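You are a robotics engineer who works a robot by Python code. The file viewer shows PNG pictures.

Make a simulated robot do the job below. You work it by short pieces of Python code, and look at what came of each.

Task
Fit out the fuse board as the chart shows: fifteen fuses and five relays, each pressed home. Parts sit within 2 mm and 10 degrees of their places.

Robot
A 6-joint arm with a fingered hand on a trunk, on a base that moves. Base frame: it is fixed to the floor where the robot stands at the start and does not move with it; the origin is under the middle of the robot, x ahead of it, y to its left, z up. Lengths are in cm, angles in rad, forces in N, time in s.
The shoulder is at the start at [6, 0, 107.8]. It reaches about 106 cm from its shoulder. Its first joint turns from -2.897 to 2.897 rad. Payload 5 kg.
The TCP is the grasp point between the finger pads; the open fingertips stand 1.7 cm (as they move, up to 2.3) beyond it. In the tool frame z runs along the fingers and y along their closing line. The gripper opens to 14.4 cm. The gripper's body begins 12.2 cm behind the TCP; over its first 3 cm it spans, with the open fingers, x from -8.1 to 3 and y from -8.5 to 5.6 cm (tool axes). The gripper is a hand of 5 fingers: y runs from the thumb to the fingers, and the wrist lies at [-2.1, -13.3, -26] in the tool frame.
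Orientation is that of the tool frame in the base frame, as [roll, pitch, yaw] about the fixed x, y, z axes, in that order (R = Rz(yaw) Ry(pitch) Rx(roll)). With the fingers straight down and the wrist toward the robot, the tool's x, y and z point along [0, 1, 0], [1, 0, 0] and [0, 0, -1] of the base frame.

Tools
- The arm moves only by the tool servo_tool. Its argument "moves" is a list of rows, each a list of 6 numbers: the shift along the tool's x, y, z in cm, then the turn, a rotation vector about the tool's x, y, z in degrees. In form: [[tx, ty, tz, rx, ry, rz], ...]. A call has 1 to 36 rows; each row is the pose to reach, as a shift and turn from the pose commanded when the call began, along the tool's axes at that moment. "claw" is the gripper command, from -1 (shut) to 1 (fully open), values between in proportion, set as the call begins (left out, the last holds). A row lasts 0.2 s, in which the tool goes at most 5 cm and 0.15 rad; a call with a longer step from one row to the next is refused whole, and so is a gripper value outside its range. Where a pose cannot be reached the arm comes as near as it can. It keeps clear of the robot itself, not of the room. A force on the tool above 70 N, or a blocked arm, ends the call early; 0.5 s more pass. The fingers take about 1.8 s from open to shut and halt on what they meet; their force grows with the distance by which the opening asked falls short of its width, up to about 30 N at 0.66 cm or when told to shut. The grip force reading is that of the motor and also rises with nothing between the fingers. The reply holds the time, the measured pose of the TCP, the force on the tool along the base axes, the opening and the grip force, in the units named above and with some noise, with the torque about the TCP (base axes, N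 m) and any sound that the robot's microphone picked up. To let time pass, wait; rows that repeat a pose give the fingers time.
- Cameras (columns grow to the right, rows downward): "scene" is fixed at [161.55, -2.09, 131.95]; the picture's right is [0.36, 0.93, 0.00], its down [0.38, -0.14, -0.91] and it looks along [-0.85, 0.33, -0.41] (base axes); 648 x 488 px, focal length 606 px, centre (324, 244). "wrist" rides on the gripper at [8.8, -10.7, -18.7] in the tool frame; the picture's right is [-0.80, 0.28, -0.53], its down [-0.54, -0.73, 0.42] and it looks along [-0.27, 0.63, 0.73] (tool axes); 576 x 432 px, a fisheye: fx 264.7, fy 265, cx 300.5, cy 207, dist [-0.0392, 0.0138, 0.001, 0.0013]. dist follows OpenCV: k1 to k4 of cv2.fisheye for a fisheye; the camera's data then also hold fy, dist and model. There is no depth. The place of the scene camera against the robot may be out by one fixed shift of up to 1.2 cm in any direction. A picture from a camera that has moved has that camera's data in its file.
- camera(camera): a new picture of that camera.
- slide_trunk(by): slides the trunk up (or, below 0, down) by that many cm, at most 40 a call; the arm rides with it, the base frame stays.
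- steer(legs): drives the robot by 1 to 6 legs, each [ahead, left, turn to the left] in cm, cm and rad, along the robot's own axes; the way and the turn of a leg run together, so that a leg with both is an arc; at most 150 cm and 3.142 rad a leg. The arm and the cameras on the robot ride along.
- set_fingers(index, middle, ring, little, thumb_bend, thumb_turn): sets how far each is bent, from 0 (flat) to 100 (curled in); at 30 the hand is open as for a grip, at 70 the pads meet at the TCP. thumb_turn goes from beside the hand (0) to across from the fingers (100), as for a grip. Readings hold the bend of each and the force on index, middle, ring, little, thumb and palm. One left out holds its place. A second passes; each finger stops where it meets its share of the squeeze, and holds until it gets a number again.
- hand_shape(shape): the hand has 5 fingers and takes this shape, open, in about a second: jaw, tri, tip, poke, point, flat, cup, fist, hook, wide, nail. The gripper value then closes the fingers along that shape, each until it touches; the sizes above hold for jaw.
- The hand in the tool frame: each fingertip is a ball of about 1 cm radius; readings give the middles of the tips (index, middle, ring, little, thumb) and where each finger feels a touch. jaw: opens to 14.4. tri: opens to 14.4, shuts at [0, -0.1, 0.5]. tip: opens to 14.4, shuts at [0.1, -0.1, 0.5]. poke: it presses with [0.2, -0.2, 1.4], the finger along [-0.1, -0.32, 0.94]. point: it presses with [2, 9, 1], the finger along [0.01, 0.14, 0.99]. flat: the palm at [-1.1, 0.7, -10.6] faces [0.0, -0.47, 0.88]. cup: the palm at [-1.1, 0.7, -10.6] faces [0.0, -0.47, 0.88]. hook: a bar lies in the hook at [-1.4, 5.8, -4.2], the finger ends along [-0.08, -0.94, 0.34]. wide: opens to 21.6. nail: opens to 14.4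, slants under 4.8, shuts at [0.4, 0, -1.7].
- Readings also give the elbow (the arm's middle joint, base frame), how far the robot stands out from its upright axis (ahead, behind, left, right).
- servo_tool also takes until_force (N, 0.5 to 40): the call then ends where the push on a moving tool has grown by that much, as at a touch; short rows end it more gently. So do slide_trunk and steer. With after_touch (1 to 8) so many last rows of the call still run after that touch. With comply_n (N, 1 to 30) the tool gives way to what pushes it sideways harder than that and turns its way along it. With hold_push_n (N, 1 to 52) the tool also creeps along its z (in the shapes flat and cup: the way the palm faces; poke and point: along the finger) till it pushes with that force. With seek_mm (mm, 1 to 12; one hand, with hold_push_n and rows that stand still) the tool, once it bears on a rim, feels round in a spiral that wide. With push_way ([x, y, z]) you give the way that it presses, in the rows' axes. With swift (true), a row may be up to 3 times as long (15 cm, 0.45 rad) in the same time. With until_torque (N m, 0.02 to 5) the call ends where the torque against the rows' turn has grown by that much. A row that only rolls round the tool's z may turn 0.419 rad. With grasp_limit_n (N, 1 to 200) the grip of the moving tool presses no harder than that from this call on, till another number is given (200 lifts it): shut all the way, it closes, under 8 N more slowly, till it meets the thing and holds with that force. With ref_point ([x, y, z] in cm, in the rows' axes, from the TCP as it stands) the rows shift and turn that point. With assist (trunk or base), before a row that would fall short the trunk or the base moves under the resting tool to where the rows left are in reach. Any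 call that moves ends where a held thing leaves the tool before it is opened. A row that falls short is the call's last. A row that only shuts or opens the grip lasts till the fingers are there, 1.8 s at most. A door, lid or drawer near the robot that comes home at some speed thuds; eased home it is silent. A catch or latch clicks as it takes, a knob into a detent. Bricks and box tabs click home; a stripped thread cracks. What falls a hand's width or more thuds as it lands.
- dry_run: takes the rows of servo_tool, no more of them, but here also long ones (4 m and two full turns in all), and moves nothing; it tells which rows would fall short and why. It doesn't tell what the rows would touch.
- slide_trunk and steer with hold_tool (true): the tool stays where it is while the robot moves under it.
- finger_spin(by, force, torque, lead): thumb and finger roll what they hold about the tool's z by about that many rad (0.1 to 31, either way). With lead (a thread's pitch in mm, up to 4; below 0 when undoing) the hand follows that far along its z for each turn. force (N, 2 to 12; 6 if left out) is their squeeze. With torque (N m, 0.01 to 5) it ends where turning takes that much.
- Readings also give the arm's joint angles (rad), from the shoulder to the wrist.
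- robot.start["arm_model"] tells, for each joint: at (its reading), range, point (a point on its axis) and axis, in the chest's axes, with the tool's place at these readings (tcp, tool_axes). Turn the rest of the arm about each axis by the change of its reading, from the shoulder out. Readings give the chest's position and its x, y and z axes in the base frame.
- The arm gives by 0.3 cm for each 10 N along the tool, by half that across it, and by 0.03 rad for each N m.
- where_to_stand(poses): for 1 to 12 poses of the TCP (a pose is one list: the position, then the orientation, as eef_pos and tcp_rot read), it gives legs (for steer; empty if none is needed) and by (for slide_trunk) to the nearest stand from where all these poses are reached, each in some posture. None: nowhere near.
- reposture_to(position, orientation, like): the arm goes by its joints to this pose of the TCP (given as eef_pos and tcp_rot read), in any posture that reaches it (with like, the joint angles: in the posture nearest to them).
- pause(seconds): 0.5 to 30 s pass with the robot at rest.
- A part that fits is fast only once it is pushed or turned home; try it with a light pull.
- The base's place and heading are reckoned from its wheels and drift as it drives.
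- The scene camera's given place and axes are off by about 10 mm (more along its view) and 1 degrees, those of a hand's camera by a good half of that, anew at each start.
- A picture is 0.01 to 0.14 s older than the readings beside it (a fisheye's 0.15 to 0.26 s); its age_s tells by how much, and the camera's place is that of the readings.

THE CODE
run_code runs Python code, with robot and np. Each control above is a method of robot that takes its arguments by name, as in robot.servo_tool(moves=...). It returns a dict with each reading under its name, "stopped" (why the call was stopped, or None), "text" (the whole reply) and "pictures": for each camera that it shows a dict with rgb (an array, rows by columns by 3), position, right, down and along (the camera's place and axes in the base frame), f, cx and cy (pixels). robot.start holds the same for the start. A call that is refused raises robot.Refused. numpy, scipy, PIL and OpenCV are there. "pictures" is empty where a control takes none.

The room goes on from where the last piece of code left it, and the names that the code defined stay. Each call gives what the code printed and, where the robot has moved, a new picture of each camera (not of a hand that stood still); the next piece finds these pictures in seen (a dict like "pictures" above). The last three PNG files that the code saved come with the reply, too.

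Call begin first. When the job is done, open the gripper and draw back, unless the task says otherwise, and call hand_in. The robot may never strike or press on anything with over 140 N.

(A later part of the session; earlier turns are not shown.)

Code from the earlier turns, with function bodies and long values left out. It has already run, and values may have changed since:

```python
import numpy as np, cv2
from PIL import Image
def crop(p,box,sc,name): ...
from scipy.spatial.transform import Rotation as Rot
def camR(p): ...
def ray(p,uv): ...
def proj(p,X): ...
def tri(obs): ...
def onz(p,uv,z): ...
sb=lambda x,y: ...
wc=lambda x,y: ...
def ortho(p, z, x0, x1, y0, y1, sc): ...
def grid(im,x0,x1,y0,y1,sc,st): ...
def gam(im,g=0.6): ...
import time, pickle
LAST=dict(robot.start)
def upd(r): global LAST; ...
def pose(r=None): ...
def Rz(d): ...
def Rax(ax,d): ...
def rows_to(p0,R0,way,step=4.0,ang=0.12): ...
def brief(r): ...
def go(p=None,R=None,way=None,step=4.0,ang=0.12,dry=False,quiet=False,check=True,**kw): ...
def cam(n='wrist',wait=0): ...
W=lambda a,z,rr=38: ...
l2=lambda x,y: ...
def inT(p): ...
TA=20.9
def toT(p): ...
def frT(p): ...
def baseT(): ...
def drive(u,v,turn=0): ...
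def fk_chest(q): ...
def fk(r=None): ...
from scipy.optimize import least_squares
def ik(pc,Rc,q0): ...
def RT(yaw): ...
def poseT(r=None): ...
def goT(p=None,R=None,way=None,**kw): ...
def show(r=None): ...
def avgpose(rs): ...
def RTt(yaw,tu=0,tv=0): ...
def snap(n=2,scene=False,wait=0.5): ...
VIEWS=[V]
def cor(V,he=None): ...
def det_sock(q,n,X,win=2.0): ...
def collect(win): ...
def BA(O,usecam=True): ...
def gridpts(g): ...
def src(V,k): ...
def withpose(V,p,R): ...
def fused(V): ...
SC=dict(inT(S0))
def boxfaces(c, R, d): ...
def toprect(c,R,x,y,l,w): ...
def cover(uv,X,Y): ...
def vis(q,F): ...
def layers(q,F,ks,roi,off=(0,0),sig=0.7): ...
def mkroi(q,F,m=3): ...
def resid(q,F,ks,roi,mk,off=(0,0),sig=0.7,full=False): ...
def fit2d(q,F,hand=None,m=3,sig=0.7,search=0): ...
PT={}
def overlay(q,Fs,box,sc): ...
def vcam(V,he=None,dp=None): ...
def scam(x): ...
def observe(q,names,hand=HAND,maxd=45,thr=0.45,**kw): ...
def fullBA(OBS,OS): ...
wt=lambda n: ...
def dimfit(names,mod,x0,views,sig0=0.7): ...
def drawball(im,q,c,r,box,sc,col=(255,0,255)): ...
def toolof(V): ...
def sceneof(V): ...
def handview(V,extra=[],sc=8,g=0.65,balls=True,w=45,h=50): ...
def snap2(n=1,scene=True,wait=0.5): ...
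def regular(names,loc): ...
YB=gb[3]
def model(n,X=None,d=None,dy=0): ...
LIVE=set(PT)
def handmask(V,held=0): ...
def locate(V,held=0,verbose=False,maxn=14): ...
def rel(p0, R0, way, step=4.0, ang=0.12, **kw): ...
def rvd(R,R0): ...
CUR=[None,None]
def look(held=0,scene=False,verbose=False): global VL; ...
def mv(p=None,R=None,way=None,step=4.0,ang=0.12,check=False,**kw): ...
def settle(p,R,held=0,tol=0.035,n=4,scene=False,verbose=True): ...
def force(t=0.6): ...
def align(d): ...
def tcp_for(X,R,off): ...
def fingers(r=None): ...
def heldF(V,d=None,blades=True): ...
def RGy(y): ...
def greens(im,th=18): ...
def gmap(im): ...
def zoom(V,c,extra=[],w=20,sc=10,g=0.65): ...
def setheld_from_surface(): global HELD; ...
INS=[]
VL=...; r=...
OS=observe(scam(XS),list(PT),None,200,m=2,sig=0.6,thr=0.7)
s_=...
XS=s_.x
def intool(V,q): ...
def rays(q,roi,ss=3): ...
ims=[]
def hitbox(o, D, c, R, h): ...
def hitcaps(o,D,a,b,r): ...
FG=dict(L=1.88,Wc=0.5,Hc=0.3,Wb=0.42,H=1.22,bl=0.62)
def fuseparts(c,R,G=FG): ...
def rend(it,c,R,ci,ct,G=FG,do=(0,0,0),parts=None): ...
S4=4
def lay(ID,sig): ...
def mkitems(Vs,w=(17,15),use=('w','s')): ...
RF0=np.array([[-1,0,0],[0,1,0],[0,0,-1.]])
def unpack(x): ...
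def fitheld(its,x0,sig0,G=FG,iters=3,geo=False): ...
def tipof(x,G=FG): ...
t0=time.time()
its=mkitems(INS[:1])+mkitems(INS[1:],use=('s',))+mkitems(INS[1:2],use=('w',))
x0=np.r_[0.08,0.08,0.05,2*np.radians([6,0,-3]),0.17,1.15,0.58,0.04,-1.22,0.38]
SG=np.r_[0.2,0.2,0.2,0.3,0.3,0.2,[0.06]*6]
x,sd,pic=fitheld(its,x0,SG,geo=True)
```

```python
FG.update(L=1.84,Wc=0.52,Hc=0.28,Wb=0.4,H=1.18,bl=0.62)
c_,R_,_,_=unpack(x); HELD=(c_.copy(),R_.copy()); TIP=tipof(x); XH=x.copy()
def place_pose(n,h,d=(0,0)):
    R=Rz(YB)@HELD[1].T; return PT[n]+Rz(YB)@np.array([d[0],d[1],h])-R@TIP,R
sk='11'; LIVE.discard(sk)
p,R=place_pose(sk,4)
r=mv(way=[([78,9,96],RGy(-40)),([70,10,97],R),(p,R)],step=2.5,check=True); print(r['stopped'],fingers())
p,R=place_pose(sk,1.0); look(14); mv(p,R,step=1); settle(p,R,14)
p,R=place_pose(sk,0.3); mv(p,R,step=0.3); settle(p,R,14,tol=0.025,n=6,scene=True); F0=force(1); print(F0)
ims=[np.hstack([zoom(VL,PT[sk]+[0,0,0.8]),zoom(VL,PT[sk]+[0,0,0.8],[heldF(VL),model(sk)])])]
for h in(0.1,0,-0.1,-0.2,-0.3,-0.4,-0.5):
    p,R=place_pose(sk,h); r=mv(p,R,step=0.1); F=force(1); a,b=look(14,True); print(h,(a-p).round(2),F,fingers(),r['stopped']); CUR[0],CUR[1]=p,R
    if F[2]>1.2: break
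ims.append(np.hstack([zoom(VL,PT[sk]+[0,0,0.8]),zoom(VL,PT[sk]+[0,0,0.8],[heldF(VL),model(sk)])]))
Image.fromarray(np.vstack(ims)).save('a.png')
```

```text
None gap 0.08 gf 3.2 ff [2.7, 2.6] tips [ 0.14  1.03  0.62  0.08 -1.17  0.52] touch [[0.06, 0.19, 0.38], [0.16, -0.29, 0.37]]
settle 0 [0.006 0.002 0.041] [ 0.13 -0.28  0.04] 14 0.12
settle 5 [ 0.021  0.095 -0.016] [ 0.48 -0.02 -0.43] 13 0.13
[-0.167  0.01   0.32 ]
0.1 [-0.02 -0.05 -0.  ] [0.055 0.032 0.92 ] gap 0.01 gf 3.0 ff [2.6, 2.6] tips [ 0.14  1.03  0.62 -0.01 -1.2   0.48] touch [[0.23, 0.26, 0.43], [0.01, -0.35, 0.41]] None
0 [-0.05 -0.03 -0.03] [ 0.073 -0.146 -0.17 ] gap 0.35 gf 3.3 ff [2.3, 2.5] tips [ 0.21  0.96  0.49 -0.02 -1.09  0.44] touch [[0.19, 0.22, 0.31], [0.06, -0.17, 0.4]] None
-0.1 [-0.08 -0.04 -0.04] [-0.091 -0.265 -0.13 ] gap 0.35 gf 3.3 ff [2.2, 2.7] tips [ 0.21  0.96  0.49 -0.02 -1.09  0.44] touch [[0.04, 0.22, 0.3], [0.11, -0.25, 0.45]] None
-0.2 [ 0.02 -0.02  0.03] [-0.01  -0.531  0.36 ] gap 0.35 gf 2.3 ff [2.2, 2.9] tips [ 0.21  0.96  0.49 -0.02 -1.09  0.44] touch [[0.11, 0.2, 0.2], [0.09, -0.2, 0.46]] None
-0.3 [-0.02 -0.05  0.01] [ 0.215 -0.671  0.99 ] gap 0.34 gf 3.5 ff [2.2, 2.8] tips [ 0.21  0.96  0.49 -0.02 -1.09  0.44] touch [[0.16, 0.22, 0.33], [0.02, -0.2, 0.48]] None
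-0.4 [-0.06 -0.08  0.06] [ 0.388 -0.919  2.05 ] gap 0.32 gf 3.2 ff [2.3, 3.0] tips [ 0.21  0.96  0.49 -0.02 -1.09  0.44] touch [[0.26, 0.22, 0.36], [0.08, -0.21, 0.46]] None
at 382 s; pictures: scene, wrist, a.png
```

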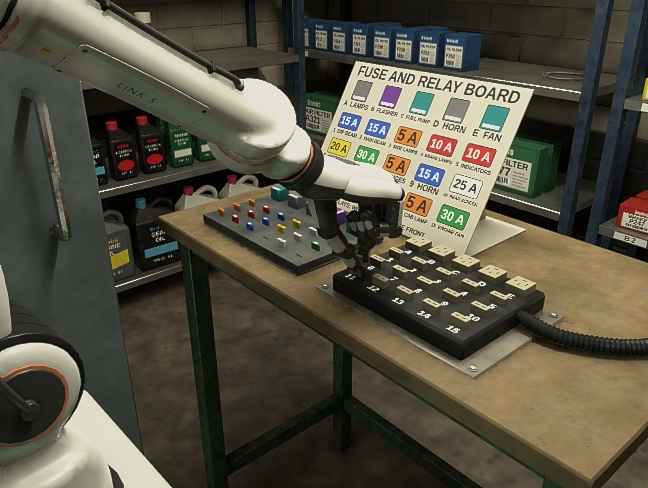

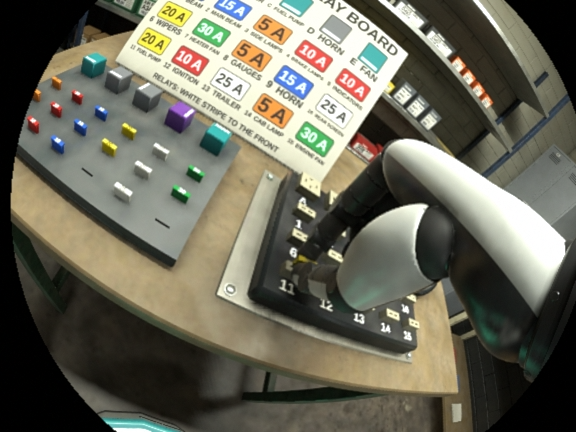

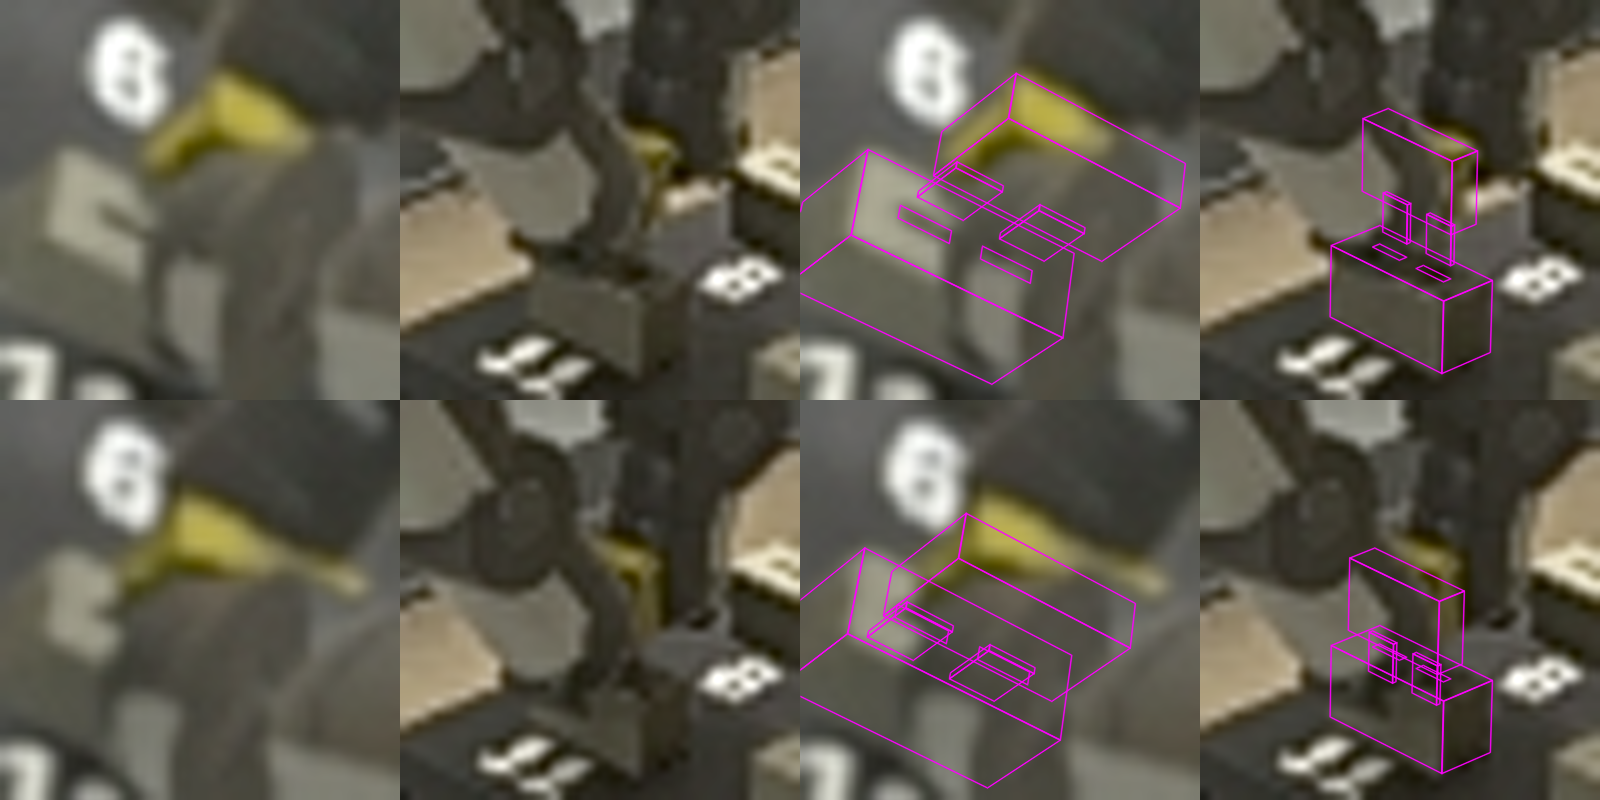

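```python
VL=snap2(4,True); CUR[0],CUR[1]=locate(VL,14); Va=VL
ims=[zoom(VL,PT[sk]+[0,0,0.7],w=16,sc=18,g=0.55)]
r=mv(CUR[0]+[0,0,1.2],step=0.2); print(force(1),fingers())
VL=snap2(4,True); CUR[0],CUR[1]=locate(VL,14); Vb=VL
ims.append(zoom(VL,PT[sk]+[0,0,1.2],w=16,sc=18,g=0.55))
Image.fromarray(np.vstack(ims)).save('a.png')
```

```text
[-0.236 -0.253 -0.01 ] gap 0.32 gf 3.2 ff [2.5, 2.5] tips [ 0.21  0.96  0.49 -0.02 -1.09  0.44] touch [[0.23, 0.24, 0.42], [0.1, -0.17, 0.44]]
at 389 s; pictures: scene, wrist, a.png
```

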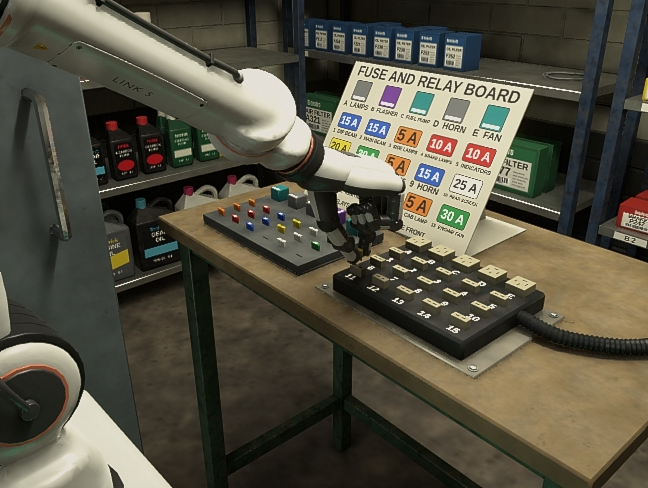

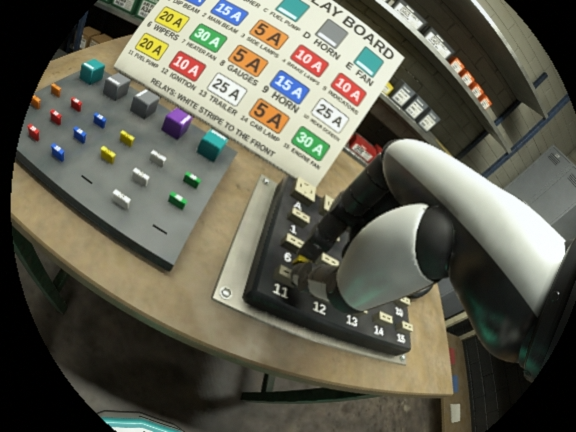

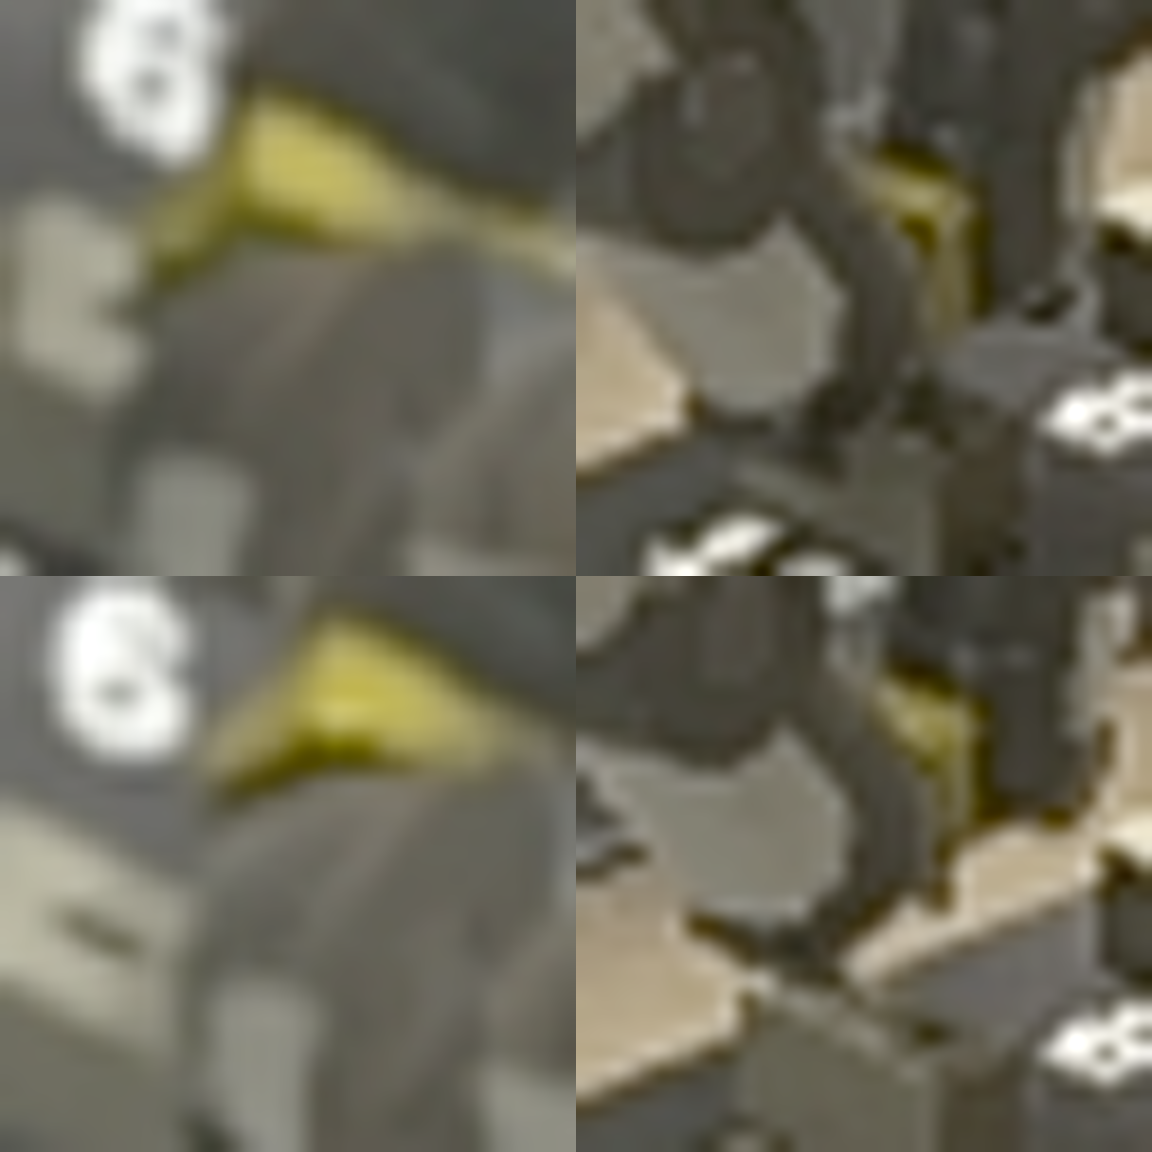

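```python
R=CUR[1]
r=mv(way=[(CUR[0]+[0,0,3],R),([72,9,97],RGy(-20)),([80,7,96],RGy(-60))],step=2.5,check=True); print(r['stopped'],fingers())
INS=[]
for y in(-64,-110,-20):
    r=mv([80,7,96],RGy(y),check=True)
    VL=snap2(2,True); CUR[0],CUR[1]=locate(VL,14,True); INS.append(VL); print(fingers())
def mkitems(Vs,w=(15,16),use=('w','s')):
    its=[]
    for V in Vs:
        for kind in use:
            if kind=='s' and 'scene' not in V: continue
            q=intool(V,vcam(V) if kind=='w' else sceneof(V)); k=proj(q,[0.6 if kind=='w' else 0,0,0.9])[0].astype(int); ww=w[kind=='s']; roi=(k[0]-ww,k[1]-ww,k[0]+ww,k[1]+ww)
            if kind=='w': roi=(280,247,310,277)
            its.append(dict(q=q,kind=kind,roi=roi,o=q['position'],D=rays(q,roi,S4),I=q['rgb'][roi[1]:roi[3],roi[0]:roi[2]].astype(float),sig=0.85 if kind=='w' else 0.55))
    return its
its=mkitems(INS[:1])+mkitems(INS[1:],use=('s',))+mkitems(INS[2:],use=('w',))
x0=XH[:12].copy(); x0[2]-=0.2; x0[6:]=[0.17,1.03,0.55,0.03,-1.15,0.35]
x,sd,pic=fitheld(its,x0,SG); print(x[:3],np.degrees(x[3:6]/2),x[6:12],x[12:22]); print(tipof(x))
Image.fromarray(pic).save('a.png')
c_,R_,_,_=unpack(x); tp,tR=toolof(Va); print('tip at contact',Rz(-YB)@(tp+tR@tipof(x)-PT[sk]),rvd(tR@R_,Rz(YB)))
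```

```text
None gap 0.21 gf 2.9 ff [2.1, 1.9] tips [ 0.21  0.96  0.49 -0.02 -1.09  0.44] touch [[0.06, 0.21, 0.4], [0.08, -0.14, 0.29]]
n 8 rms 0.06 dp [0.007 0.046 0.029] [ 0.008  0.011 -0.022]
gap 0.21 gf 3.0 ff [2.0, 2.0] tips [ 0.21  0.96  0.49 -0.02 -1.09  0.44] touch [[0.14, 0.2, 0.48], [0.09, -0.23, 0.31]]
n 1 rms 0.01 dp [ 0.009 -0.054 -0.001] [-0.004 -0.001  0.007]
gap 0.21 gf 3.1 ff [2.1, 2.0] tips [ 0.21  0.96  0.49 -0.02 -1.09  0.44] touch [[0.15, 0.21, 0.4], [0.12, -0.17, 0.37]]
n 14 rms 0.06 dp [-0.012 -0.041 -0.011] [-0.039  0.018 -0.028]
gap 0.17 gf 2.8 ff [2.7, 2.6] tips [ 0.21  0.96  0.49 -0.02 -1.09  0.44] touch [[0.09, 0.22, 0.43], [0.11, -0.2, 0.28]]
[ 0.297  0.034 -0.175] [ 3.68  -3.526 -4.746] [ 0.18   0.827  0.56   0.019 -0.969  0.381] [ 0.005  0.022  0.076  0.001  0.025  0.016  0.005 -0.02  -0.01   0.018]
[ 0.181 -0.076  1.618]
tip at contact [-0.022  0.097  0.005] [ 8.149 -3.802  1.315]
at 403 s; pictures: scene, wrist, a.png
```

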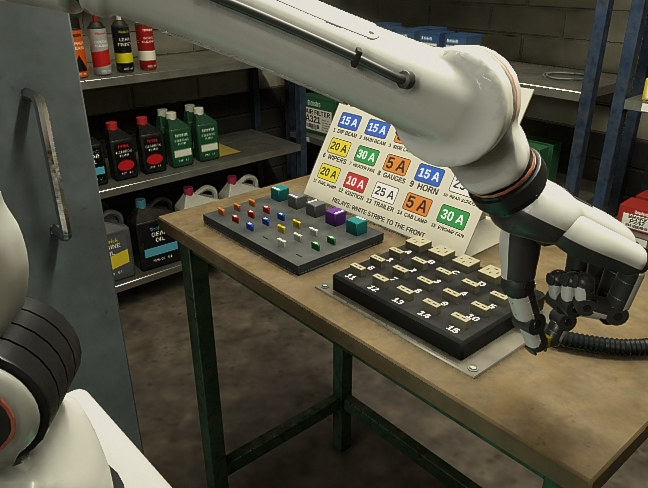

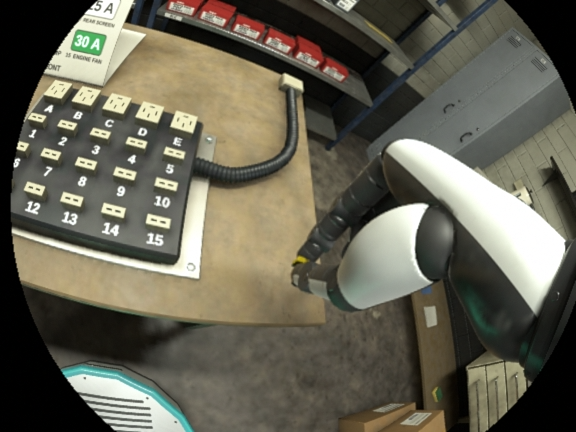

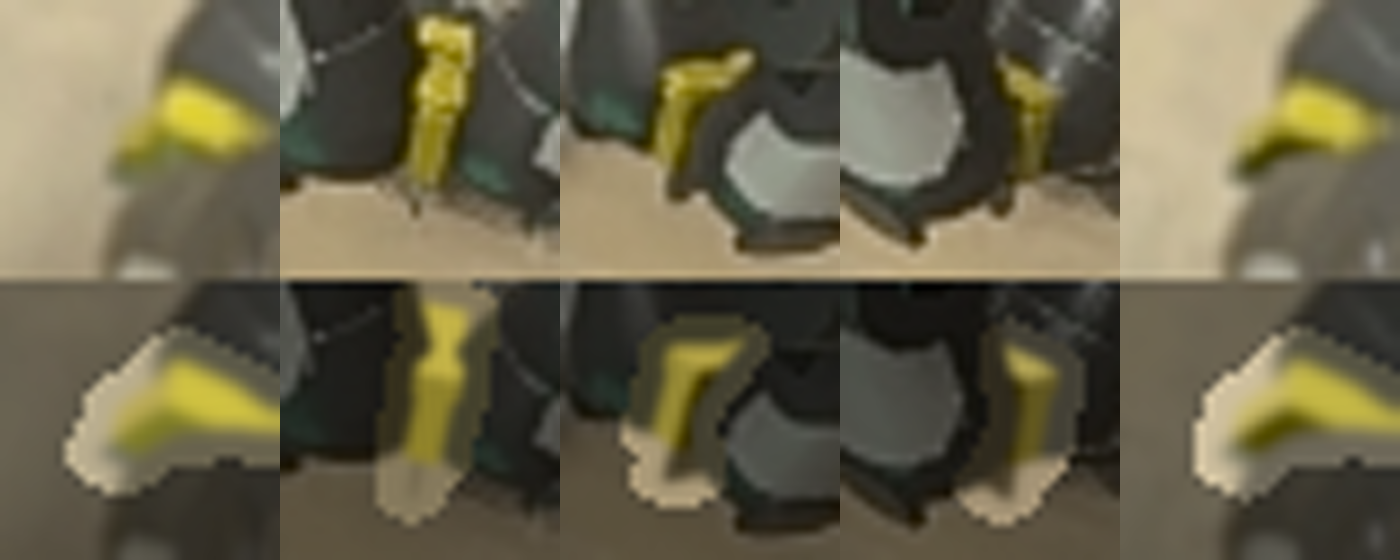

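```python
r=mv([80,9,89.5],RGy(-20),check=True)
r=mv(claw=-1,grasp_limit_n=6); print(force(2),fingers())
def inspect(x0,yaws=(-15,-64,-110),P=(80,9,90.5),sig=None):
    Vs=[]
    for y in yaws:
        mv(P,RGy(y),check=True); V=snap2(2,True); CUR[0],CUR[1]=locate(V,14); Vs.append(V)
    its=mkitems(Vs[:1])+mkitems(Vs[1:],use=('s',))+mkitems(Vs[1:2],use=('w',))
    x,sd,pic=fitheld(its,x0[:12],SG if sig is None else sig); print('held',x[:3],np.degrees(x[3:6]/2),'tip',tipof(x),x[6:12],x[12:]); print(fingers())
    Image.fromarray(pic).save('held.png'); return x,Vs
x0=x[:12].copy(); x0[6:]=[0.18,0.85,0.55,0.03,-1.0,0.37]
XH,INS=inspect(x0)
```

```text
[-0.074 -0.25   0.01 ] gap 0.18 gf 6.4 ff [5.0, 4.9] tips [ 0.21  0.96  0.49  0.06 -1.    0.37] touch [[0.09, 0.17, 0.39], [0.14, -0.17, 0.44]]
no features
held [ 0.343  0.053 -0.17 ] [ 3.688 -3.102 -5.052] tip [ 0.241 -0.059  1.623] [ 0.212  0.827  0.505  0.077 -0.871  0.385] [-0.011  0.003  0.001 -0.008  0.044  0.028 -0.031 -0.015  0.008 -0.002]
gap 0.18 gf 6.5 ff [5.0, 5.0] tips [ 0.21  0.96  0.49  0.06 -1.    0.37] touch [[0.13, 0.25, 0.44], [0.15, -0.22, 0.36]]
at 414 s; pictures: scene, wrist, held.png
```

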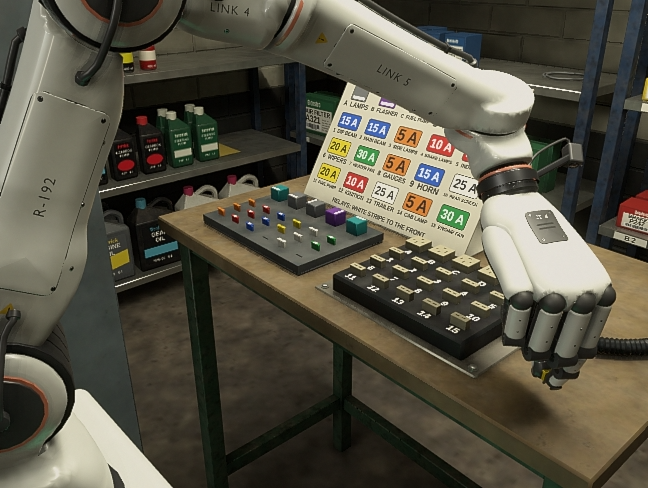

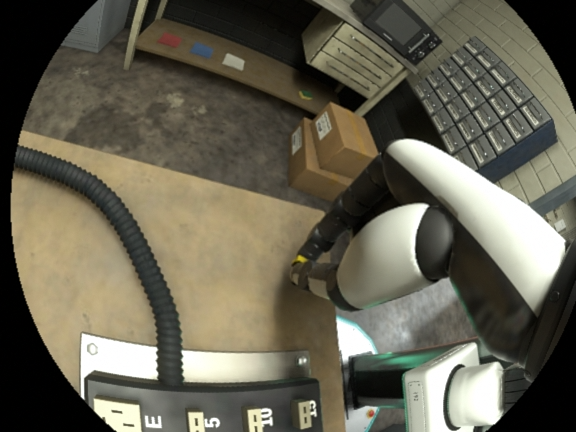

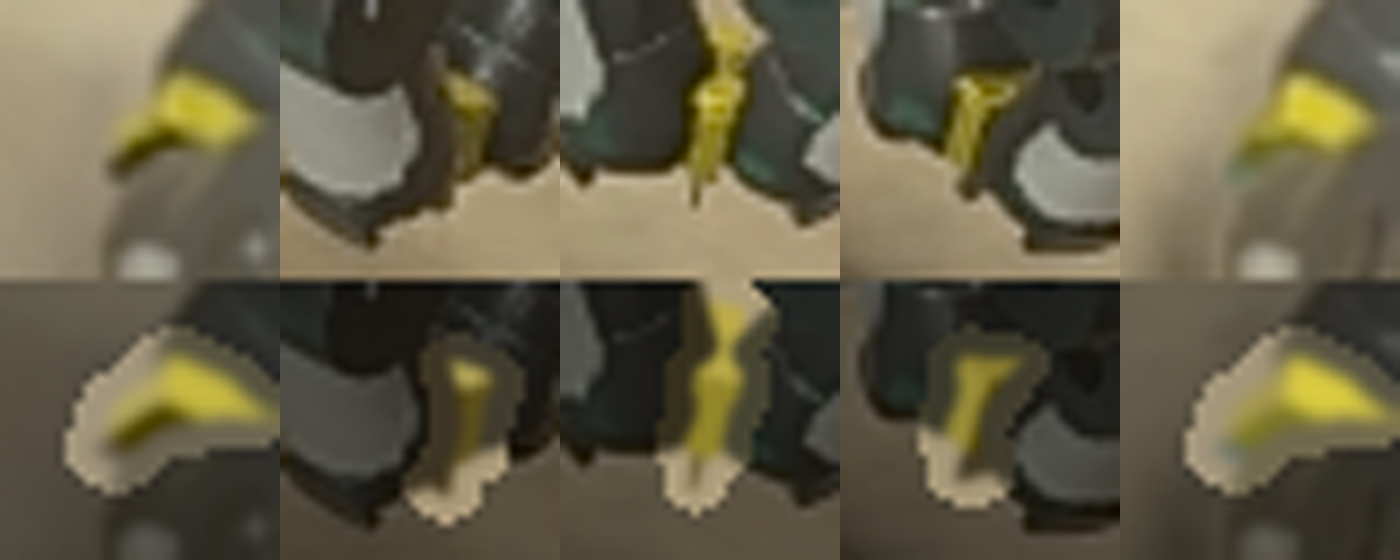

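```python
c_,R_,_,_=unpack(XH); HELD=(c_.copy(),R_.copy()); TIP=tipof(XH)
p,R=place_pose(sk,4)
r=mv(way=[([78,9,96],RGy(-40)),([70,10,97],R),(p,R)],step=2.5,check=True); print(r['stopped'],fingers())
p,R=place_pose(sk,0.8); look(14); mv(p,R,step=1)
for i in range(6):
    mv(way=[(p+[0,0,0.8],R),(p,R)],step=0.4); a,b=look(14); print('A',(a-p).round(3),rvd(b,R).round(2),LAST['joint angles']); CUR[0],CUR[1]=p,R
for d in([0.03,0,0],[0.06,0,0],[0.09,0,0],[0.09,0.03,0],[0.09,0.06,0],[0.09,0.09,0],[0.09,0.06,0],[0.09,0.03,0],[0.09,0,0],[0.09,0,-0.1],[0.09,0,-0.2],[0.09,0,-0.3]):
    mv(p+d,R); a,b=look(14); print('B',d,(a-p).round(3),rvd(b,R).round(2)); CUR[0],CUR[1]=p+d,R
```

```text
None gap 0.18 gf 6.3 ff [4.9, 4.9] tips [ 0.21  0.96  0.49  0.06 -1.    0.37] touch [[0.05, 0.18, 0.38], [0.11, -0.2, 0.27]]
A [-0.026  0.07   0.073] [ 0.23 -0.29 -0.02] [-0.03, -0.23, 0.0, 2.274, -0.258, 0.449, 0.162]
A [-0.061  0.059  0.102] [ 0.22 -0.27 -0.02] [-0.03, -0.23, 0.0, 2.274, -0.26, 0.45, 0.166]
A [-0.021  0.058  0.036] [ 0.21 -0.27 -0.  ] [-0.03, -0.23, 0.0, 2.276, -0.258, 0.449, 0.164]
A [-0.098  0.017  0.049] [ 0.21 -0.28 -0.02] [-0.031, -0.23, 0.0, 2.276, -0.262, 0.449, 0.169]
A [-0.007 -0.011  0.063] [ 0.21 -0.26 -0.  ] [-0.03, -0.232, 0.0, 2.276, -0.257, 0.45, 0.162]
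A [-0.042  0.037  0.12 ] [ 0.25 -0.26 -0.  ] [-0.03, -0.232, 0.0, 2.274, -0.258, 0.45, 0.164]
B [0.03, 0, 0] [-0.007  0.014  0.071] [ 0.24 -0.27  0.01]
B [0.06, 0, 0] [-0.01   0.017  0.071] [ 0.24 -0.28  0.01]
B [0.09, 0, 0] [-0.009  0.016  0.07 ] [ 0.24 -0.28  0.01]
B [0.09, 0.03, 0] [0.055 0.093 0.08 ] [ 0.25 -0.29 -0.01]
B [0.09, 0.06, 0] [0.053 0.095 0.079] [ 0.25 -0.29 -0.01]
B [0.09, 0.09, 0] [0.052 0.093 0.077] [ 0.25 -0.29 -0.01]
B [0.09, 0.06, 0] [0.052 0.096 0.077] [ 0.25 -0.29 -0.01]
B [0.09, 0.03, 0] [0.052 0.095 0.078] [ 0.25 -0.29 -0.01]
B [0.09, 0, 0] [0.05  0.097 0.079] [ 0.25 -0.29 -0.01]
B [0.09, 0, -0.1] [ 0.012 -0.003 -0.094] [ 0.23 -0.27 -0.  ]
B [0.09, 0, -0.2] [ 0.047 -0.029 -0.134] [ 0.23 -0.26 -0.01]
B [0.09, 0, -0.3] [ 0.038 -0.021 -0.259] [ 0.23 -0.25 -0.02]
at 443 s; pictures: scene, wrist
```

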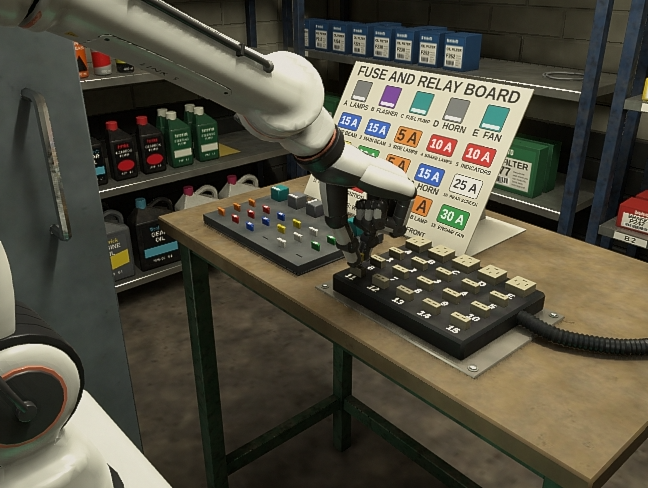

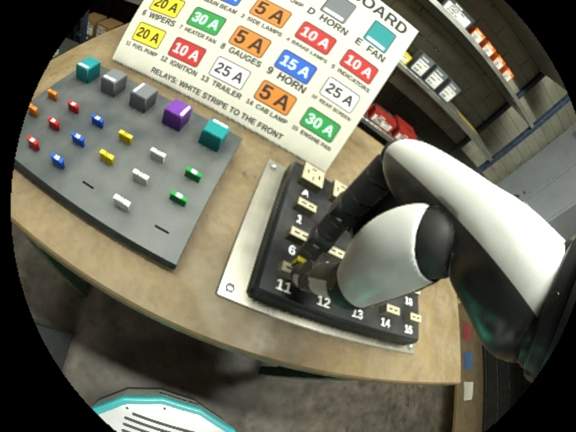

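```python
mv(p+[0,0,0.6],R); a0,b0=look(14); print(a0-p)
for by in(-0.3,-0.3,-0.1,-0.05,0.5,0.25):
    r=upd(robot.slide_trunk(by=by)); a,b=look(14); print(by,(a-a0).round(3),rvd(b,b0).round(2),r['clock'],r['joint angles'],r['chest position'])
r=upd(robot.slide_trunk(by=-0.6,until_force=2)); a,b=look(14); print((a-a0).round(3),rvd(b,b0).round(2),r['clock'],r['stopped'])
```

```text
[-0.026  0.05   0.628]
-0.3 [ 0.048 -0.049 -0.258] [-0.04  0.01 -0.01] 444.7 [-0.028, -0.236, 0.0, 2.271, -0.257, 0.459, 0.155] [110.07, -17.72, 98.02]
-0.3 [ 0.037 -0.035 -0.569] [-0.06  0.01 -0.01] 445.9 [-0.03, -0.234, 0.0, 2.271, -0.257, 0.457, 0.157] [110.09, -17.78, 97.76]
-0.1 [-0.035 -0.041 -0.691] [-0.07 -0.   -0.03] 447.1 [-0.031, -0.237, 0.0, 2.269, -0.26, 0.464, 0.157] [110.13, -17.7, 97.54]
-0.05 [ 0.013 -0.077 -0.722] [-0.09  0.02 -0.02] 448.1 [-0.03, -0.237, 0.0, 2.271, -0.258, 0.463, 0.157] [110.13, -17.7, 97.54]
0.5 [ 0.017 -0.047 -0.237] [-0.06  0.01  0.01] 449.5 [-0.03, -0.237, 0.0, 2.267, -0.258, 0.466, 0.155] [110.12, -17.71, 97.82]
0.25 [ 0.033 -0.081  0.026] [-0.08 -0.03 -0.03] 450.6 [-0.028, -0.241, 0.0, 2.265, -0.257, 0.473, 0.148] [110.12, -17.72, 97.82]
[ 0.005 -0.05  -0.572] [-0.13 -0.   -0.02] 452.2 None
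at 453 s; pictures: scene, wrist
```

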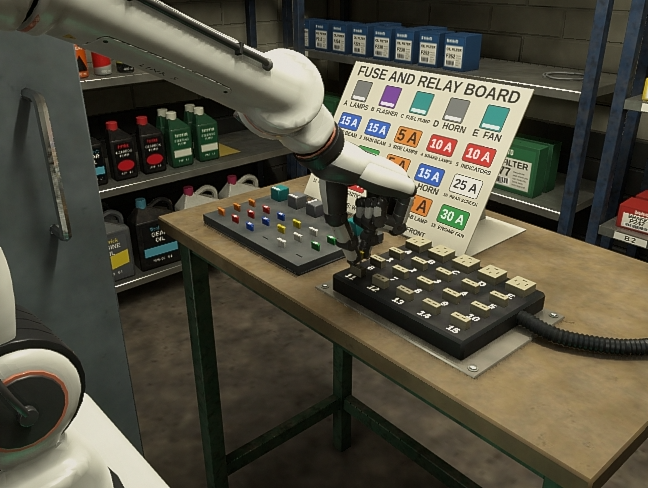

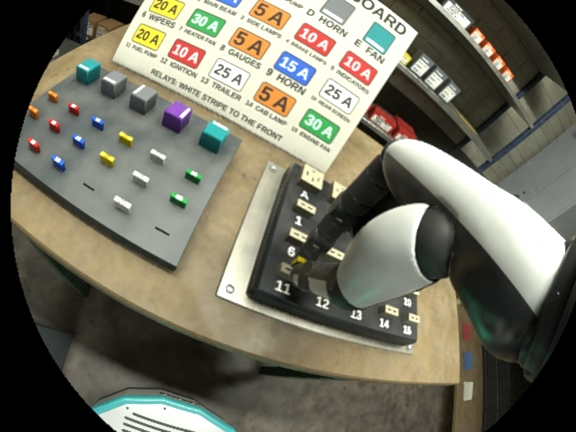

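```python
def hover(p,R,n=3,held=14,up=0.3,verbose=True):
    # brings the commanded pose to (p,R) on average
    look(held); mv(p,R,step=0.5); E=[];Rs=[]
    for i in range(n):
        mv(way=[(p+[0,0,up],R),(p,R)],step=up); a,b=look(held); E.append(a-p); Rs.append(b); CUR[0],CUR[1]=p,R
    E=np.array(E); CUR[0]=p+E.mean(0); CUR[1]=Rot.from_matrix(Rs).mean().as_matrix()
    if verbose: print('hover bias',E.mean(0).round(3),E.std(0).round(3),rvd(CUR[1],R).round(2),len(VL['O']),round(VL['rms'],2))
def tipnow(n,a,b): return Rz(-YB)@(a+b@TIP-PT[n])
def step_to(sk,h,d=(0,0),step=0.1,scene=False,t=0.8,**kw):
    p,R=place_pose(sk,h,d); r=mv(p,R,step=step,**kw); F=force(t); keep=list(CUR); a,b=look(14,scene); CUR[0],CUR[1]=keep
    print('h %.2f tip'%h,tipnow(sk,a,b).round(2),'F',F.round(1),'ff',[LAST['finger forces'][k] for k in(0,4)],r['stopped'] or '',[l for l in r['text'].split('\n') if 'sound' in l or 'heard' in l or 'click' in l] or ''); return F,tipnow(sk,a,b)
p,R=place_pose(sk,0.4); hover(p,R,4)
ims=[]
for h in(0.2,0.08,-0.04,-0.16,-0.28,-0.4):
    F,t=step_to(sk,h,scene=True)
    if h==0.2 or F[2]>2 or h==-0.4: ims.append(np.hstack([zoom(VL,PT[sk]+[0,0,0.8]),zoom(VL,PT[sk]+[0,0,0.8],[heldF(VL),model(sk)])]))
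    if F[2]>2: break
Image.fromarray(np.vstack(ims)).save('a.png')
```

```text
hover bias [-0.044 -0.034 -0.062] [0.011 0.016 0.01 ] [-0.14  0.04 -0.01] 14 0.12
h 0.20 tip [-0.01 -0.04  0.21] F [0.  0.8 0.7] ff [5.5, 4.7]  
h 0.08 tip [0.03 0.   0.16] F [0.2 0.1 0.8] ff [5.2, 4.8]  
h -0.04 tip [ 0.06 -0.    0.06] F [-0.3  0.7  1.9] ff [5.5, 4.8]  
h -0.16 tip [ 0.06 -0.01 -0.02] F [-0.3  0.2  2.7] ff [5.5, 5.0]
at 467 s; pictures: scene, wrist, a.png
```

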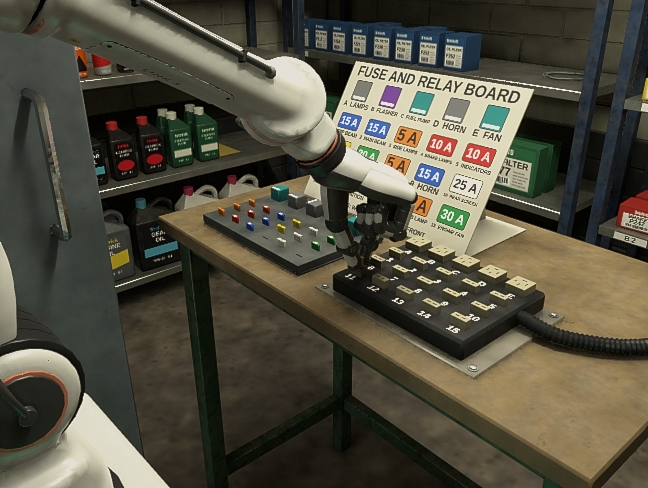

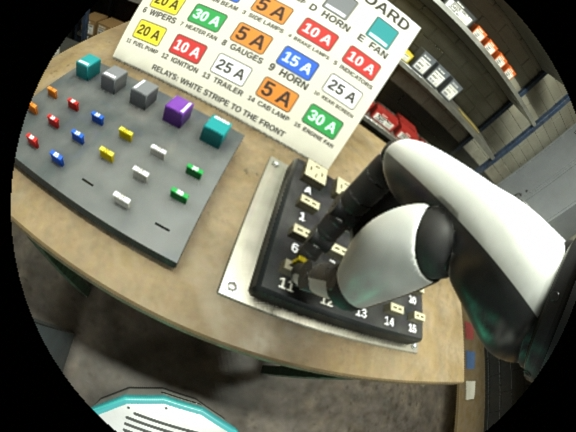

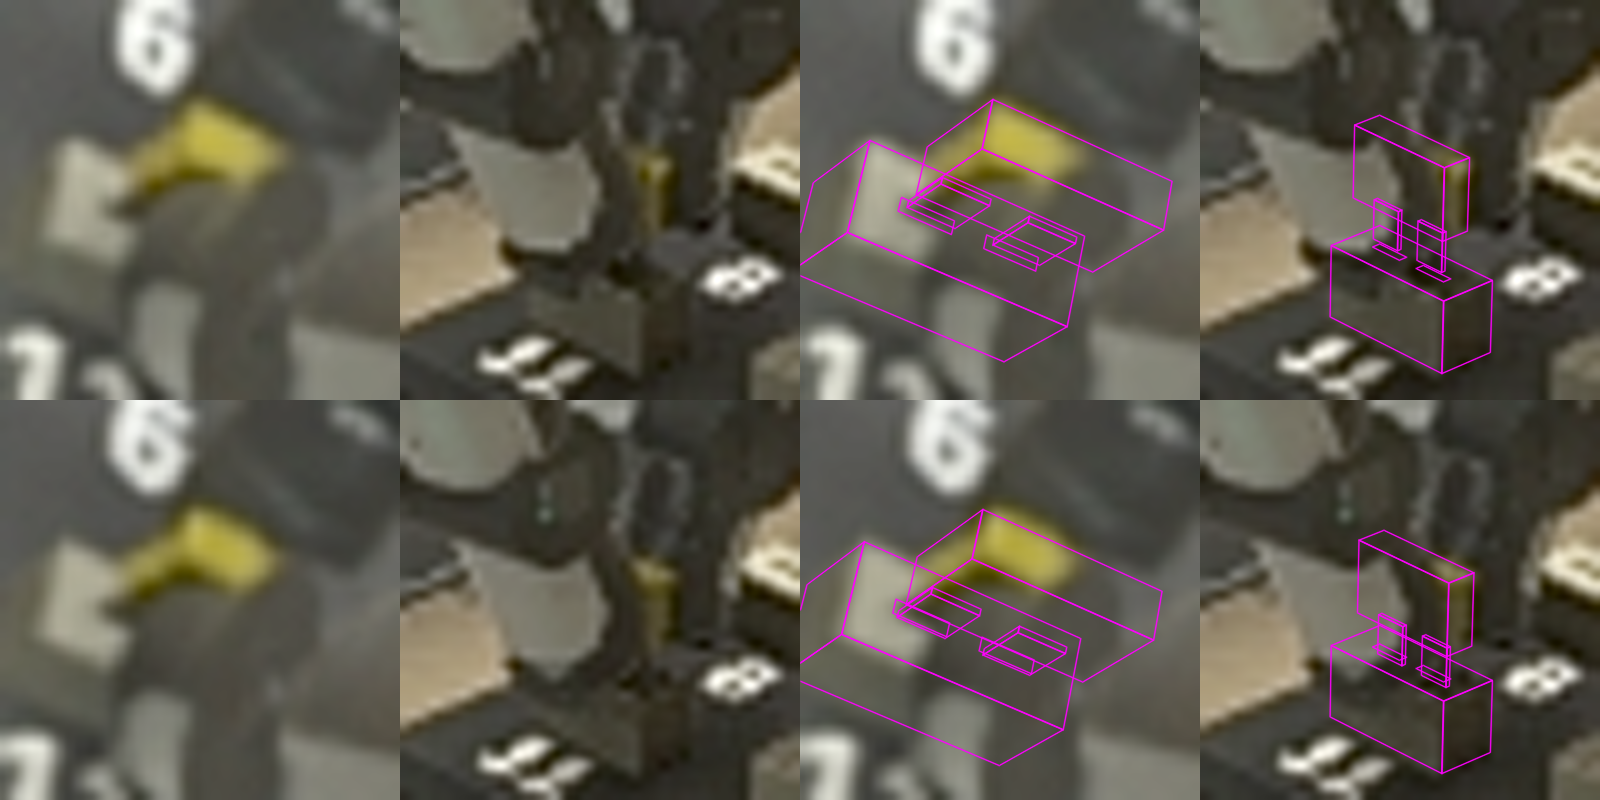

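```python
for i in range(3): F=force(2); print(F,Rz(-TA)@np.array(LAST['wrist_torque']),fingers())
print(LAST['text'])
keep=list(CUR); VL=snap2(5,True); locate(VL,14); Va=VL
Image.fromarray(np.vstack([zoom(VL,PT[sk]+[0,0,0.5],w=16,sc=20,g=0.45),zoom(VL,PT[sk]+[0,0,0.5],[heldF(VL),model(sk)],w=16,sc=20,g=0.45)])).save('a.png')
```

```text
[-0.296  0.852  2.6  ] [0.02  0.024 0.02 ] gap 0.10 gf 6.1 ff [5.8, 5.1] tips [ 0.13  0.91  0.51  0.1  -1.06  0.38] touch [[0.26, 0.21, 0.47], [0.07, -0.18, 0.29]]
[-0.216  0.725  2.57 ] [ 0.032 -0.001  0.01 ] gap 0.14 gf 5.9 ff [5.6, 4.8] tips [ 0.13  0.91  0.51  0.03 -0.99  0.36] touch [[0.13, 0.13, 0.49], [0.05, -0.19, 0.31]]
[-0.655  0.892  2.43 ] [ 0.019 -0.007  0.04 ] gap 0.14 gf 5.7 ff [5.7, 4.8] tips [ 0.13  0.91  0.51  0.03 -0.99  0.36] touch [[0.16, 0.19, 0.5], [0.13, -0.18, 0.29]]
clock: 472.7
eef_pos: [87.85, 32.91, 92.29]
tcp_rot: [3.081, -0.058, -2.89]
ft_force: [-1.3, 0.6, 2.9]
mean force: [-0.93, 0.6, 2.43]
wrist_torque: [0.02, 0.0, 0.04]
finger_gap: 0.14
finger_force: 5.7
shape: tip
bend: [70.0, 100.0, 100.0, 100.0, 70.0, 100.0]
finger forces: [5.7, 0.0, 0.1, 0.0, 4.8, 0.0]
fingertips: [[0.13, 0.91, 0.51], [-1.25, -0.34, -8.46], [-3.58, -0.55, -9.23], [-5.3, -0.67, -9.99], [0.03, -0.99, 0.36]]
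touch: [[0.16, 0.19, 0.5], -, -, -, [0.13, -0.18, 0.29]]
joint angles: [-0.023, -0.223, 0.0, 2.278, -0.234, 0.443, 0.143]
elbow: [109.47, -15.87, 132.61]
trunk travel left (down, up): [-38.4, 20.6]
robot x, y, heading: [110.21, -17.58, 1.938]
stands out: [60.6, 31.9, 31.9, 31.9]
chest position: [110.06, -17.67, 97.49]
chest axes: [[-0.3599, 0.933, -0.0004], [-0.933, -0.3599, -0.0005], [-0.0006, 0.0002, 1.0]]
at 475 s; pictures: scene, wrist, a.png
```

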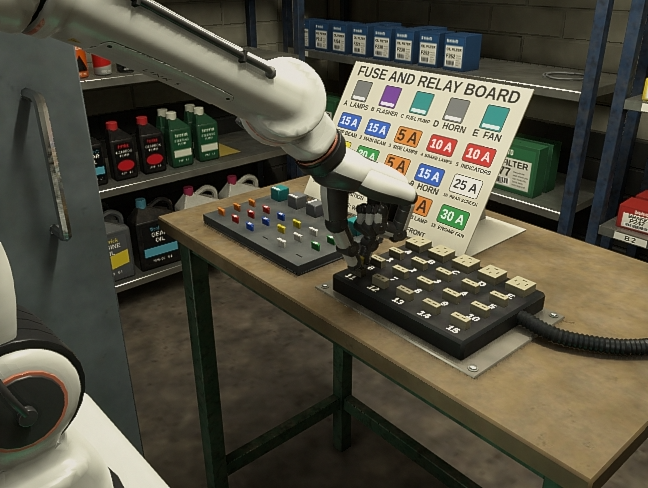

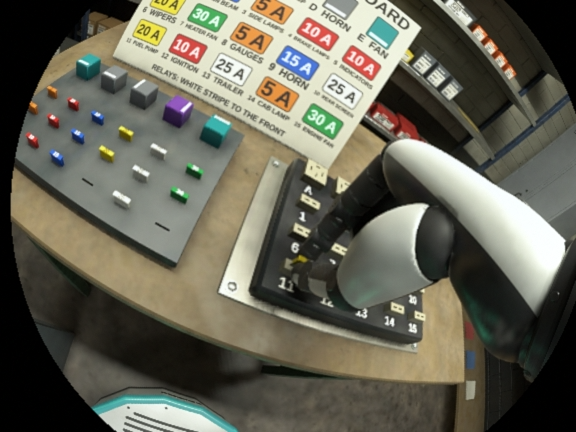

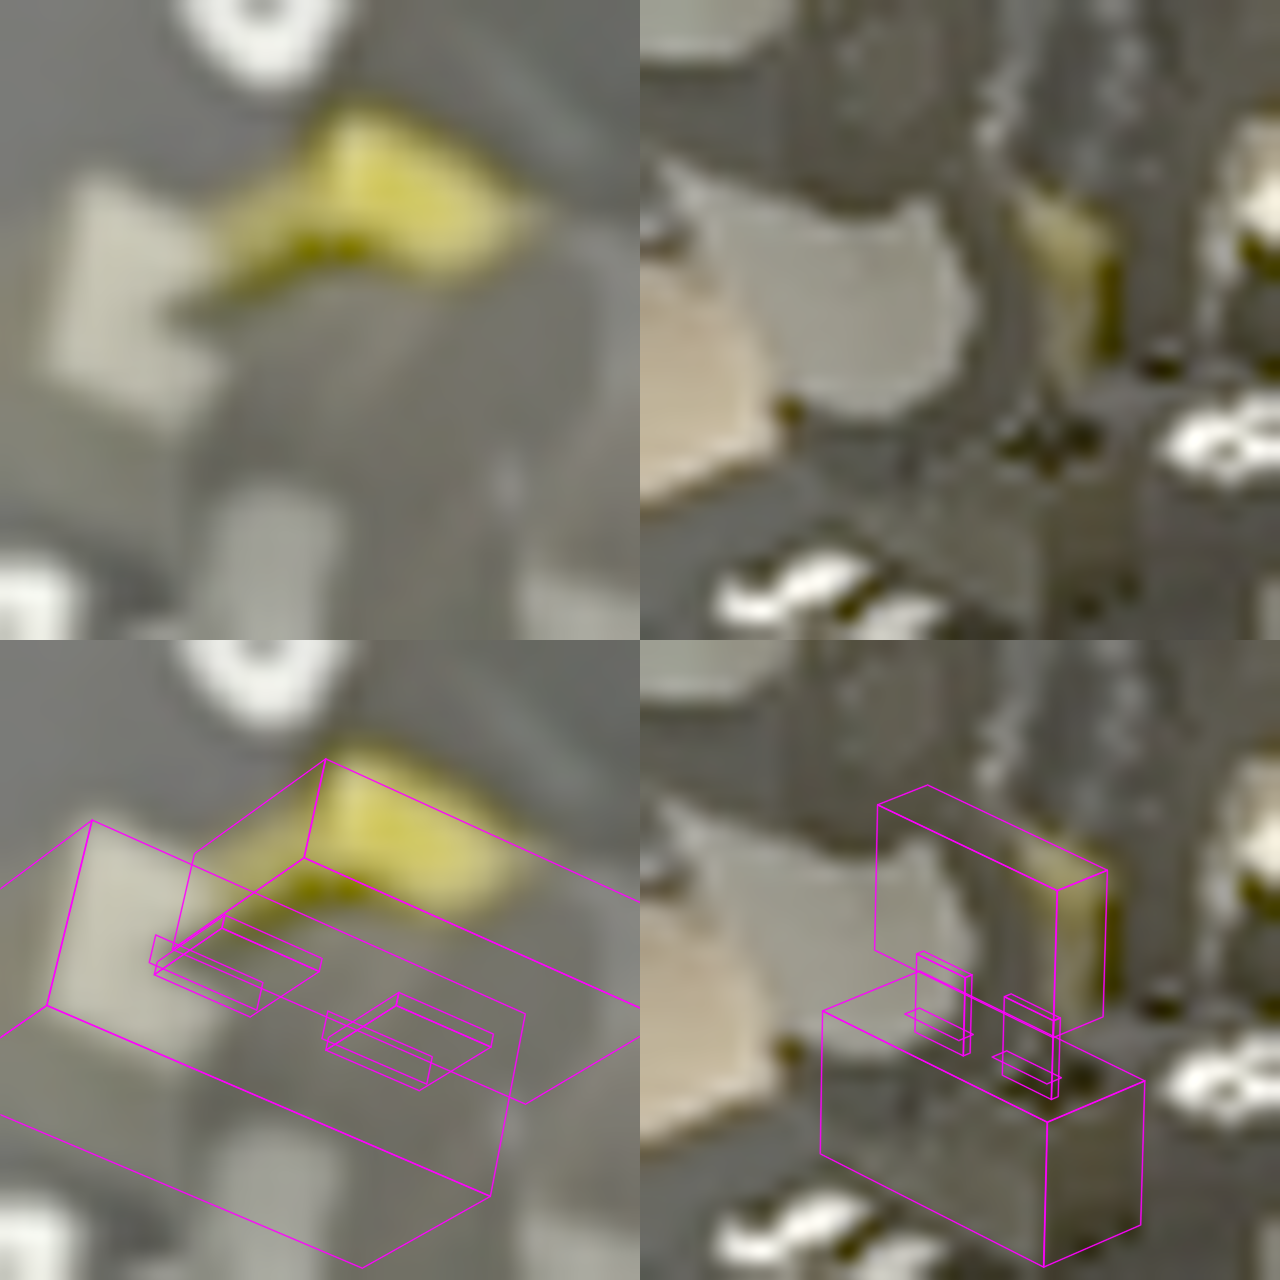

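```python
CUR[0],CUR[1]=keep
ims=[]
for h in(-0.28,-0.4,-0.52):
    F,t=step_to(sk,h,d=(-0.03,0.04),scene=True); print(fingers())
    ims.append(np.hstack([zoom(VL,PT[sk]+[0,0,0.8],g=0.5),zoom(VL,PT[sk]+[0,0,0.8],[heldF(VL),model(sk)],g=0.5)]))
    if F[2]>6: break
Image.fromarray(np.vstack(ims)).save('a.png')
```

```text
h -0.28 tip [ 0.03  0.03 -0.1 ] F [-0.   0.1  3.6] ff [5.2, 5.3]  
gap 0.11 gf 6.2 ff [5.2, 5.3] tips [ 0.13  0.91  0.51  0.03 -0.99  0.36] touch [[0.16, 0.26, 0.48], [0.1, -0.22, 0.37]]
h -0.40 tip [ 0.06  0.02 -0.19] F [0.1 0.1 4.4] ff [5.7, 5.4]  
gap 0.12 gf 6.3 ff [5.7, 5.4] tips [ 0.13  0.91  0.51  0.03 -0.99  0.36] touch [[0.14, 0.18, 0.5], [0.13, -0.19, 0.42]]
h -0.52 tip [ 0.04 -0.01 -0.28] F [0.7 0.6 4.6] ff [5.7, 4.8]  
gap 0.05 gf 6.1 ff [5.7, 4.8] tips [ 0.2   0.93  0.54  0.14 -1.02  0.35] touch [[0.19, 0.17, 0.56], [0.01, -0.24, 0.44]]
at 481 s; pictures: scene, wrist, a.png
```

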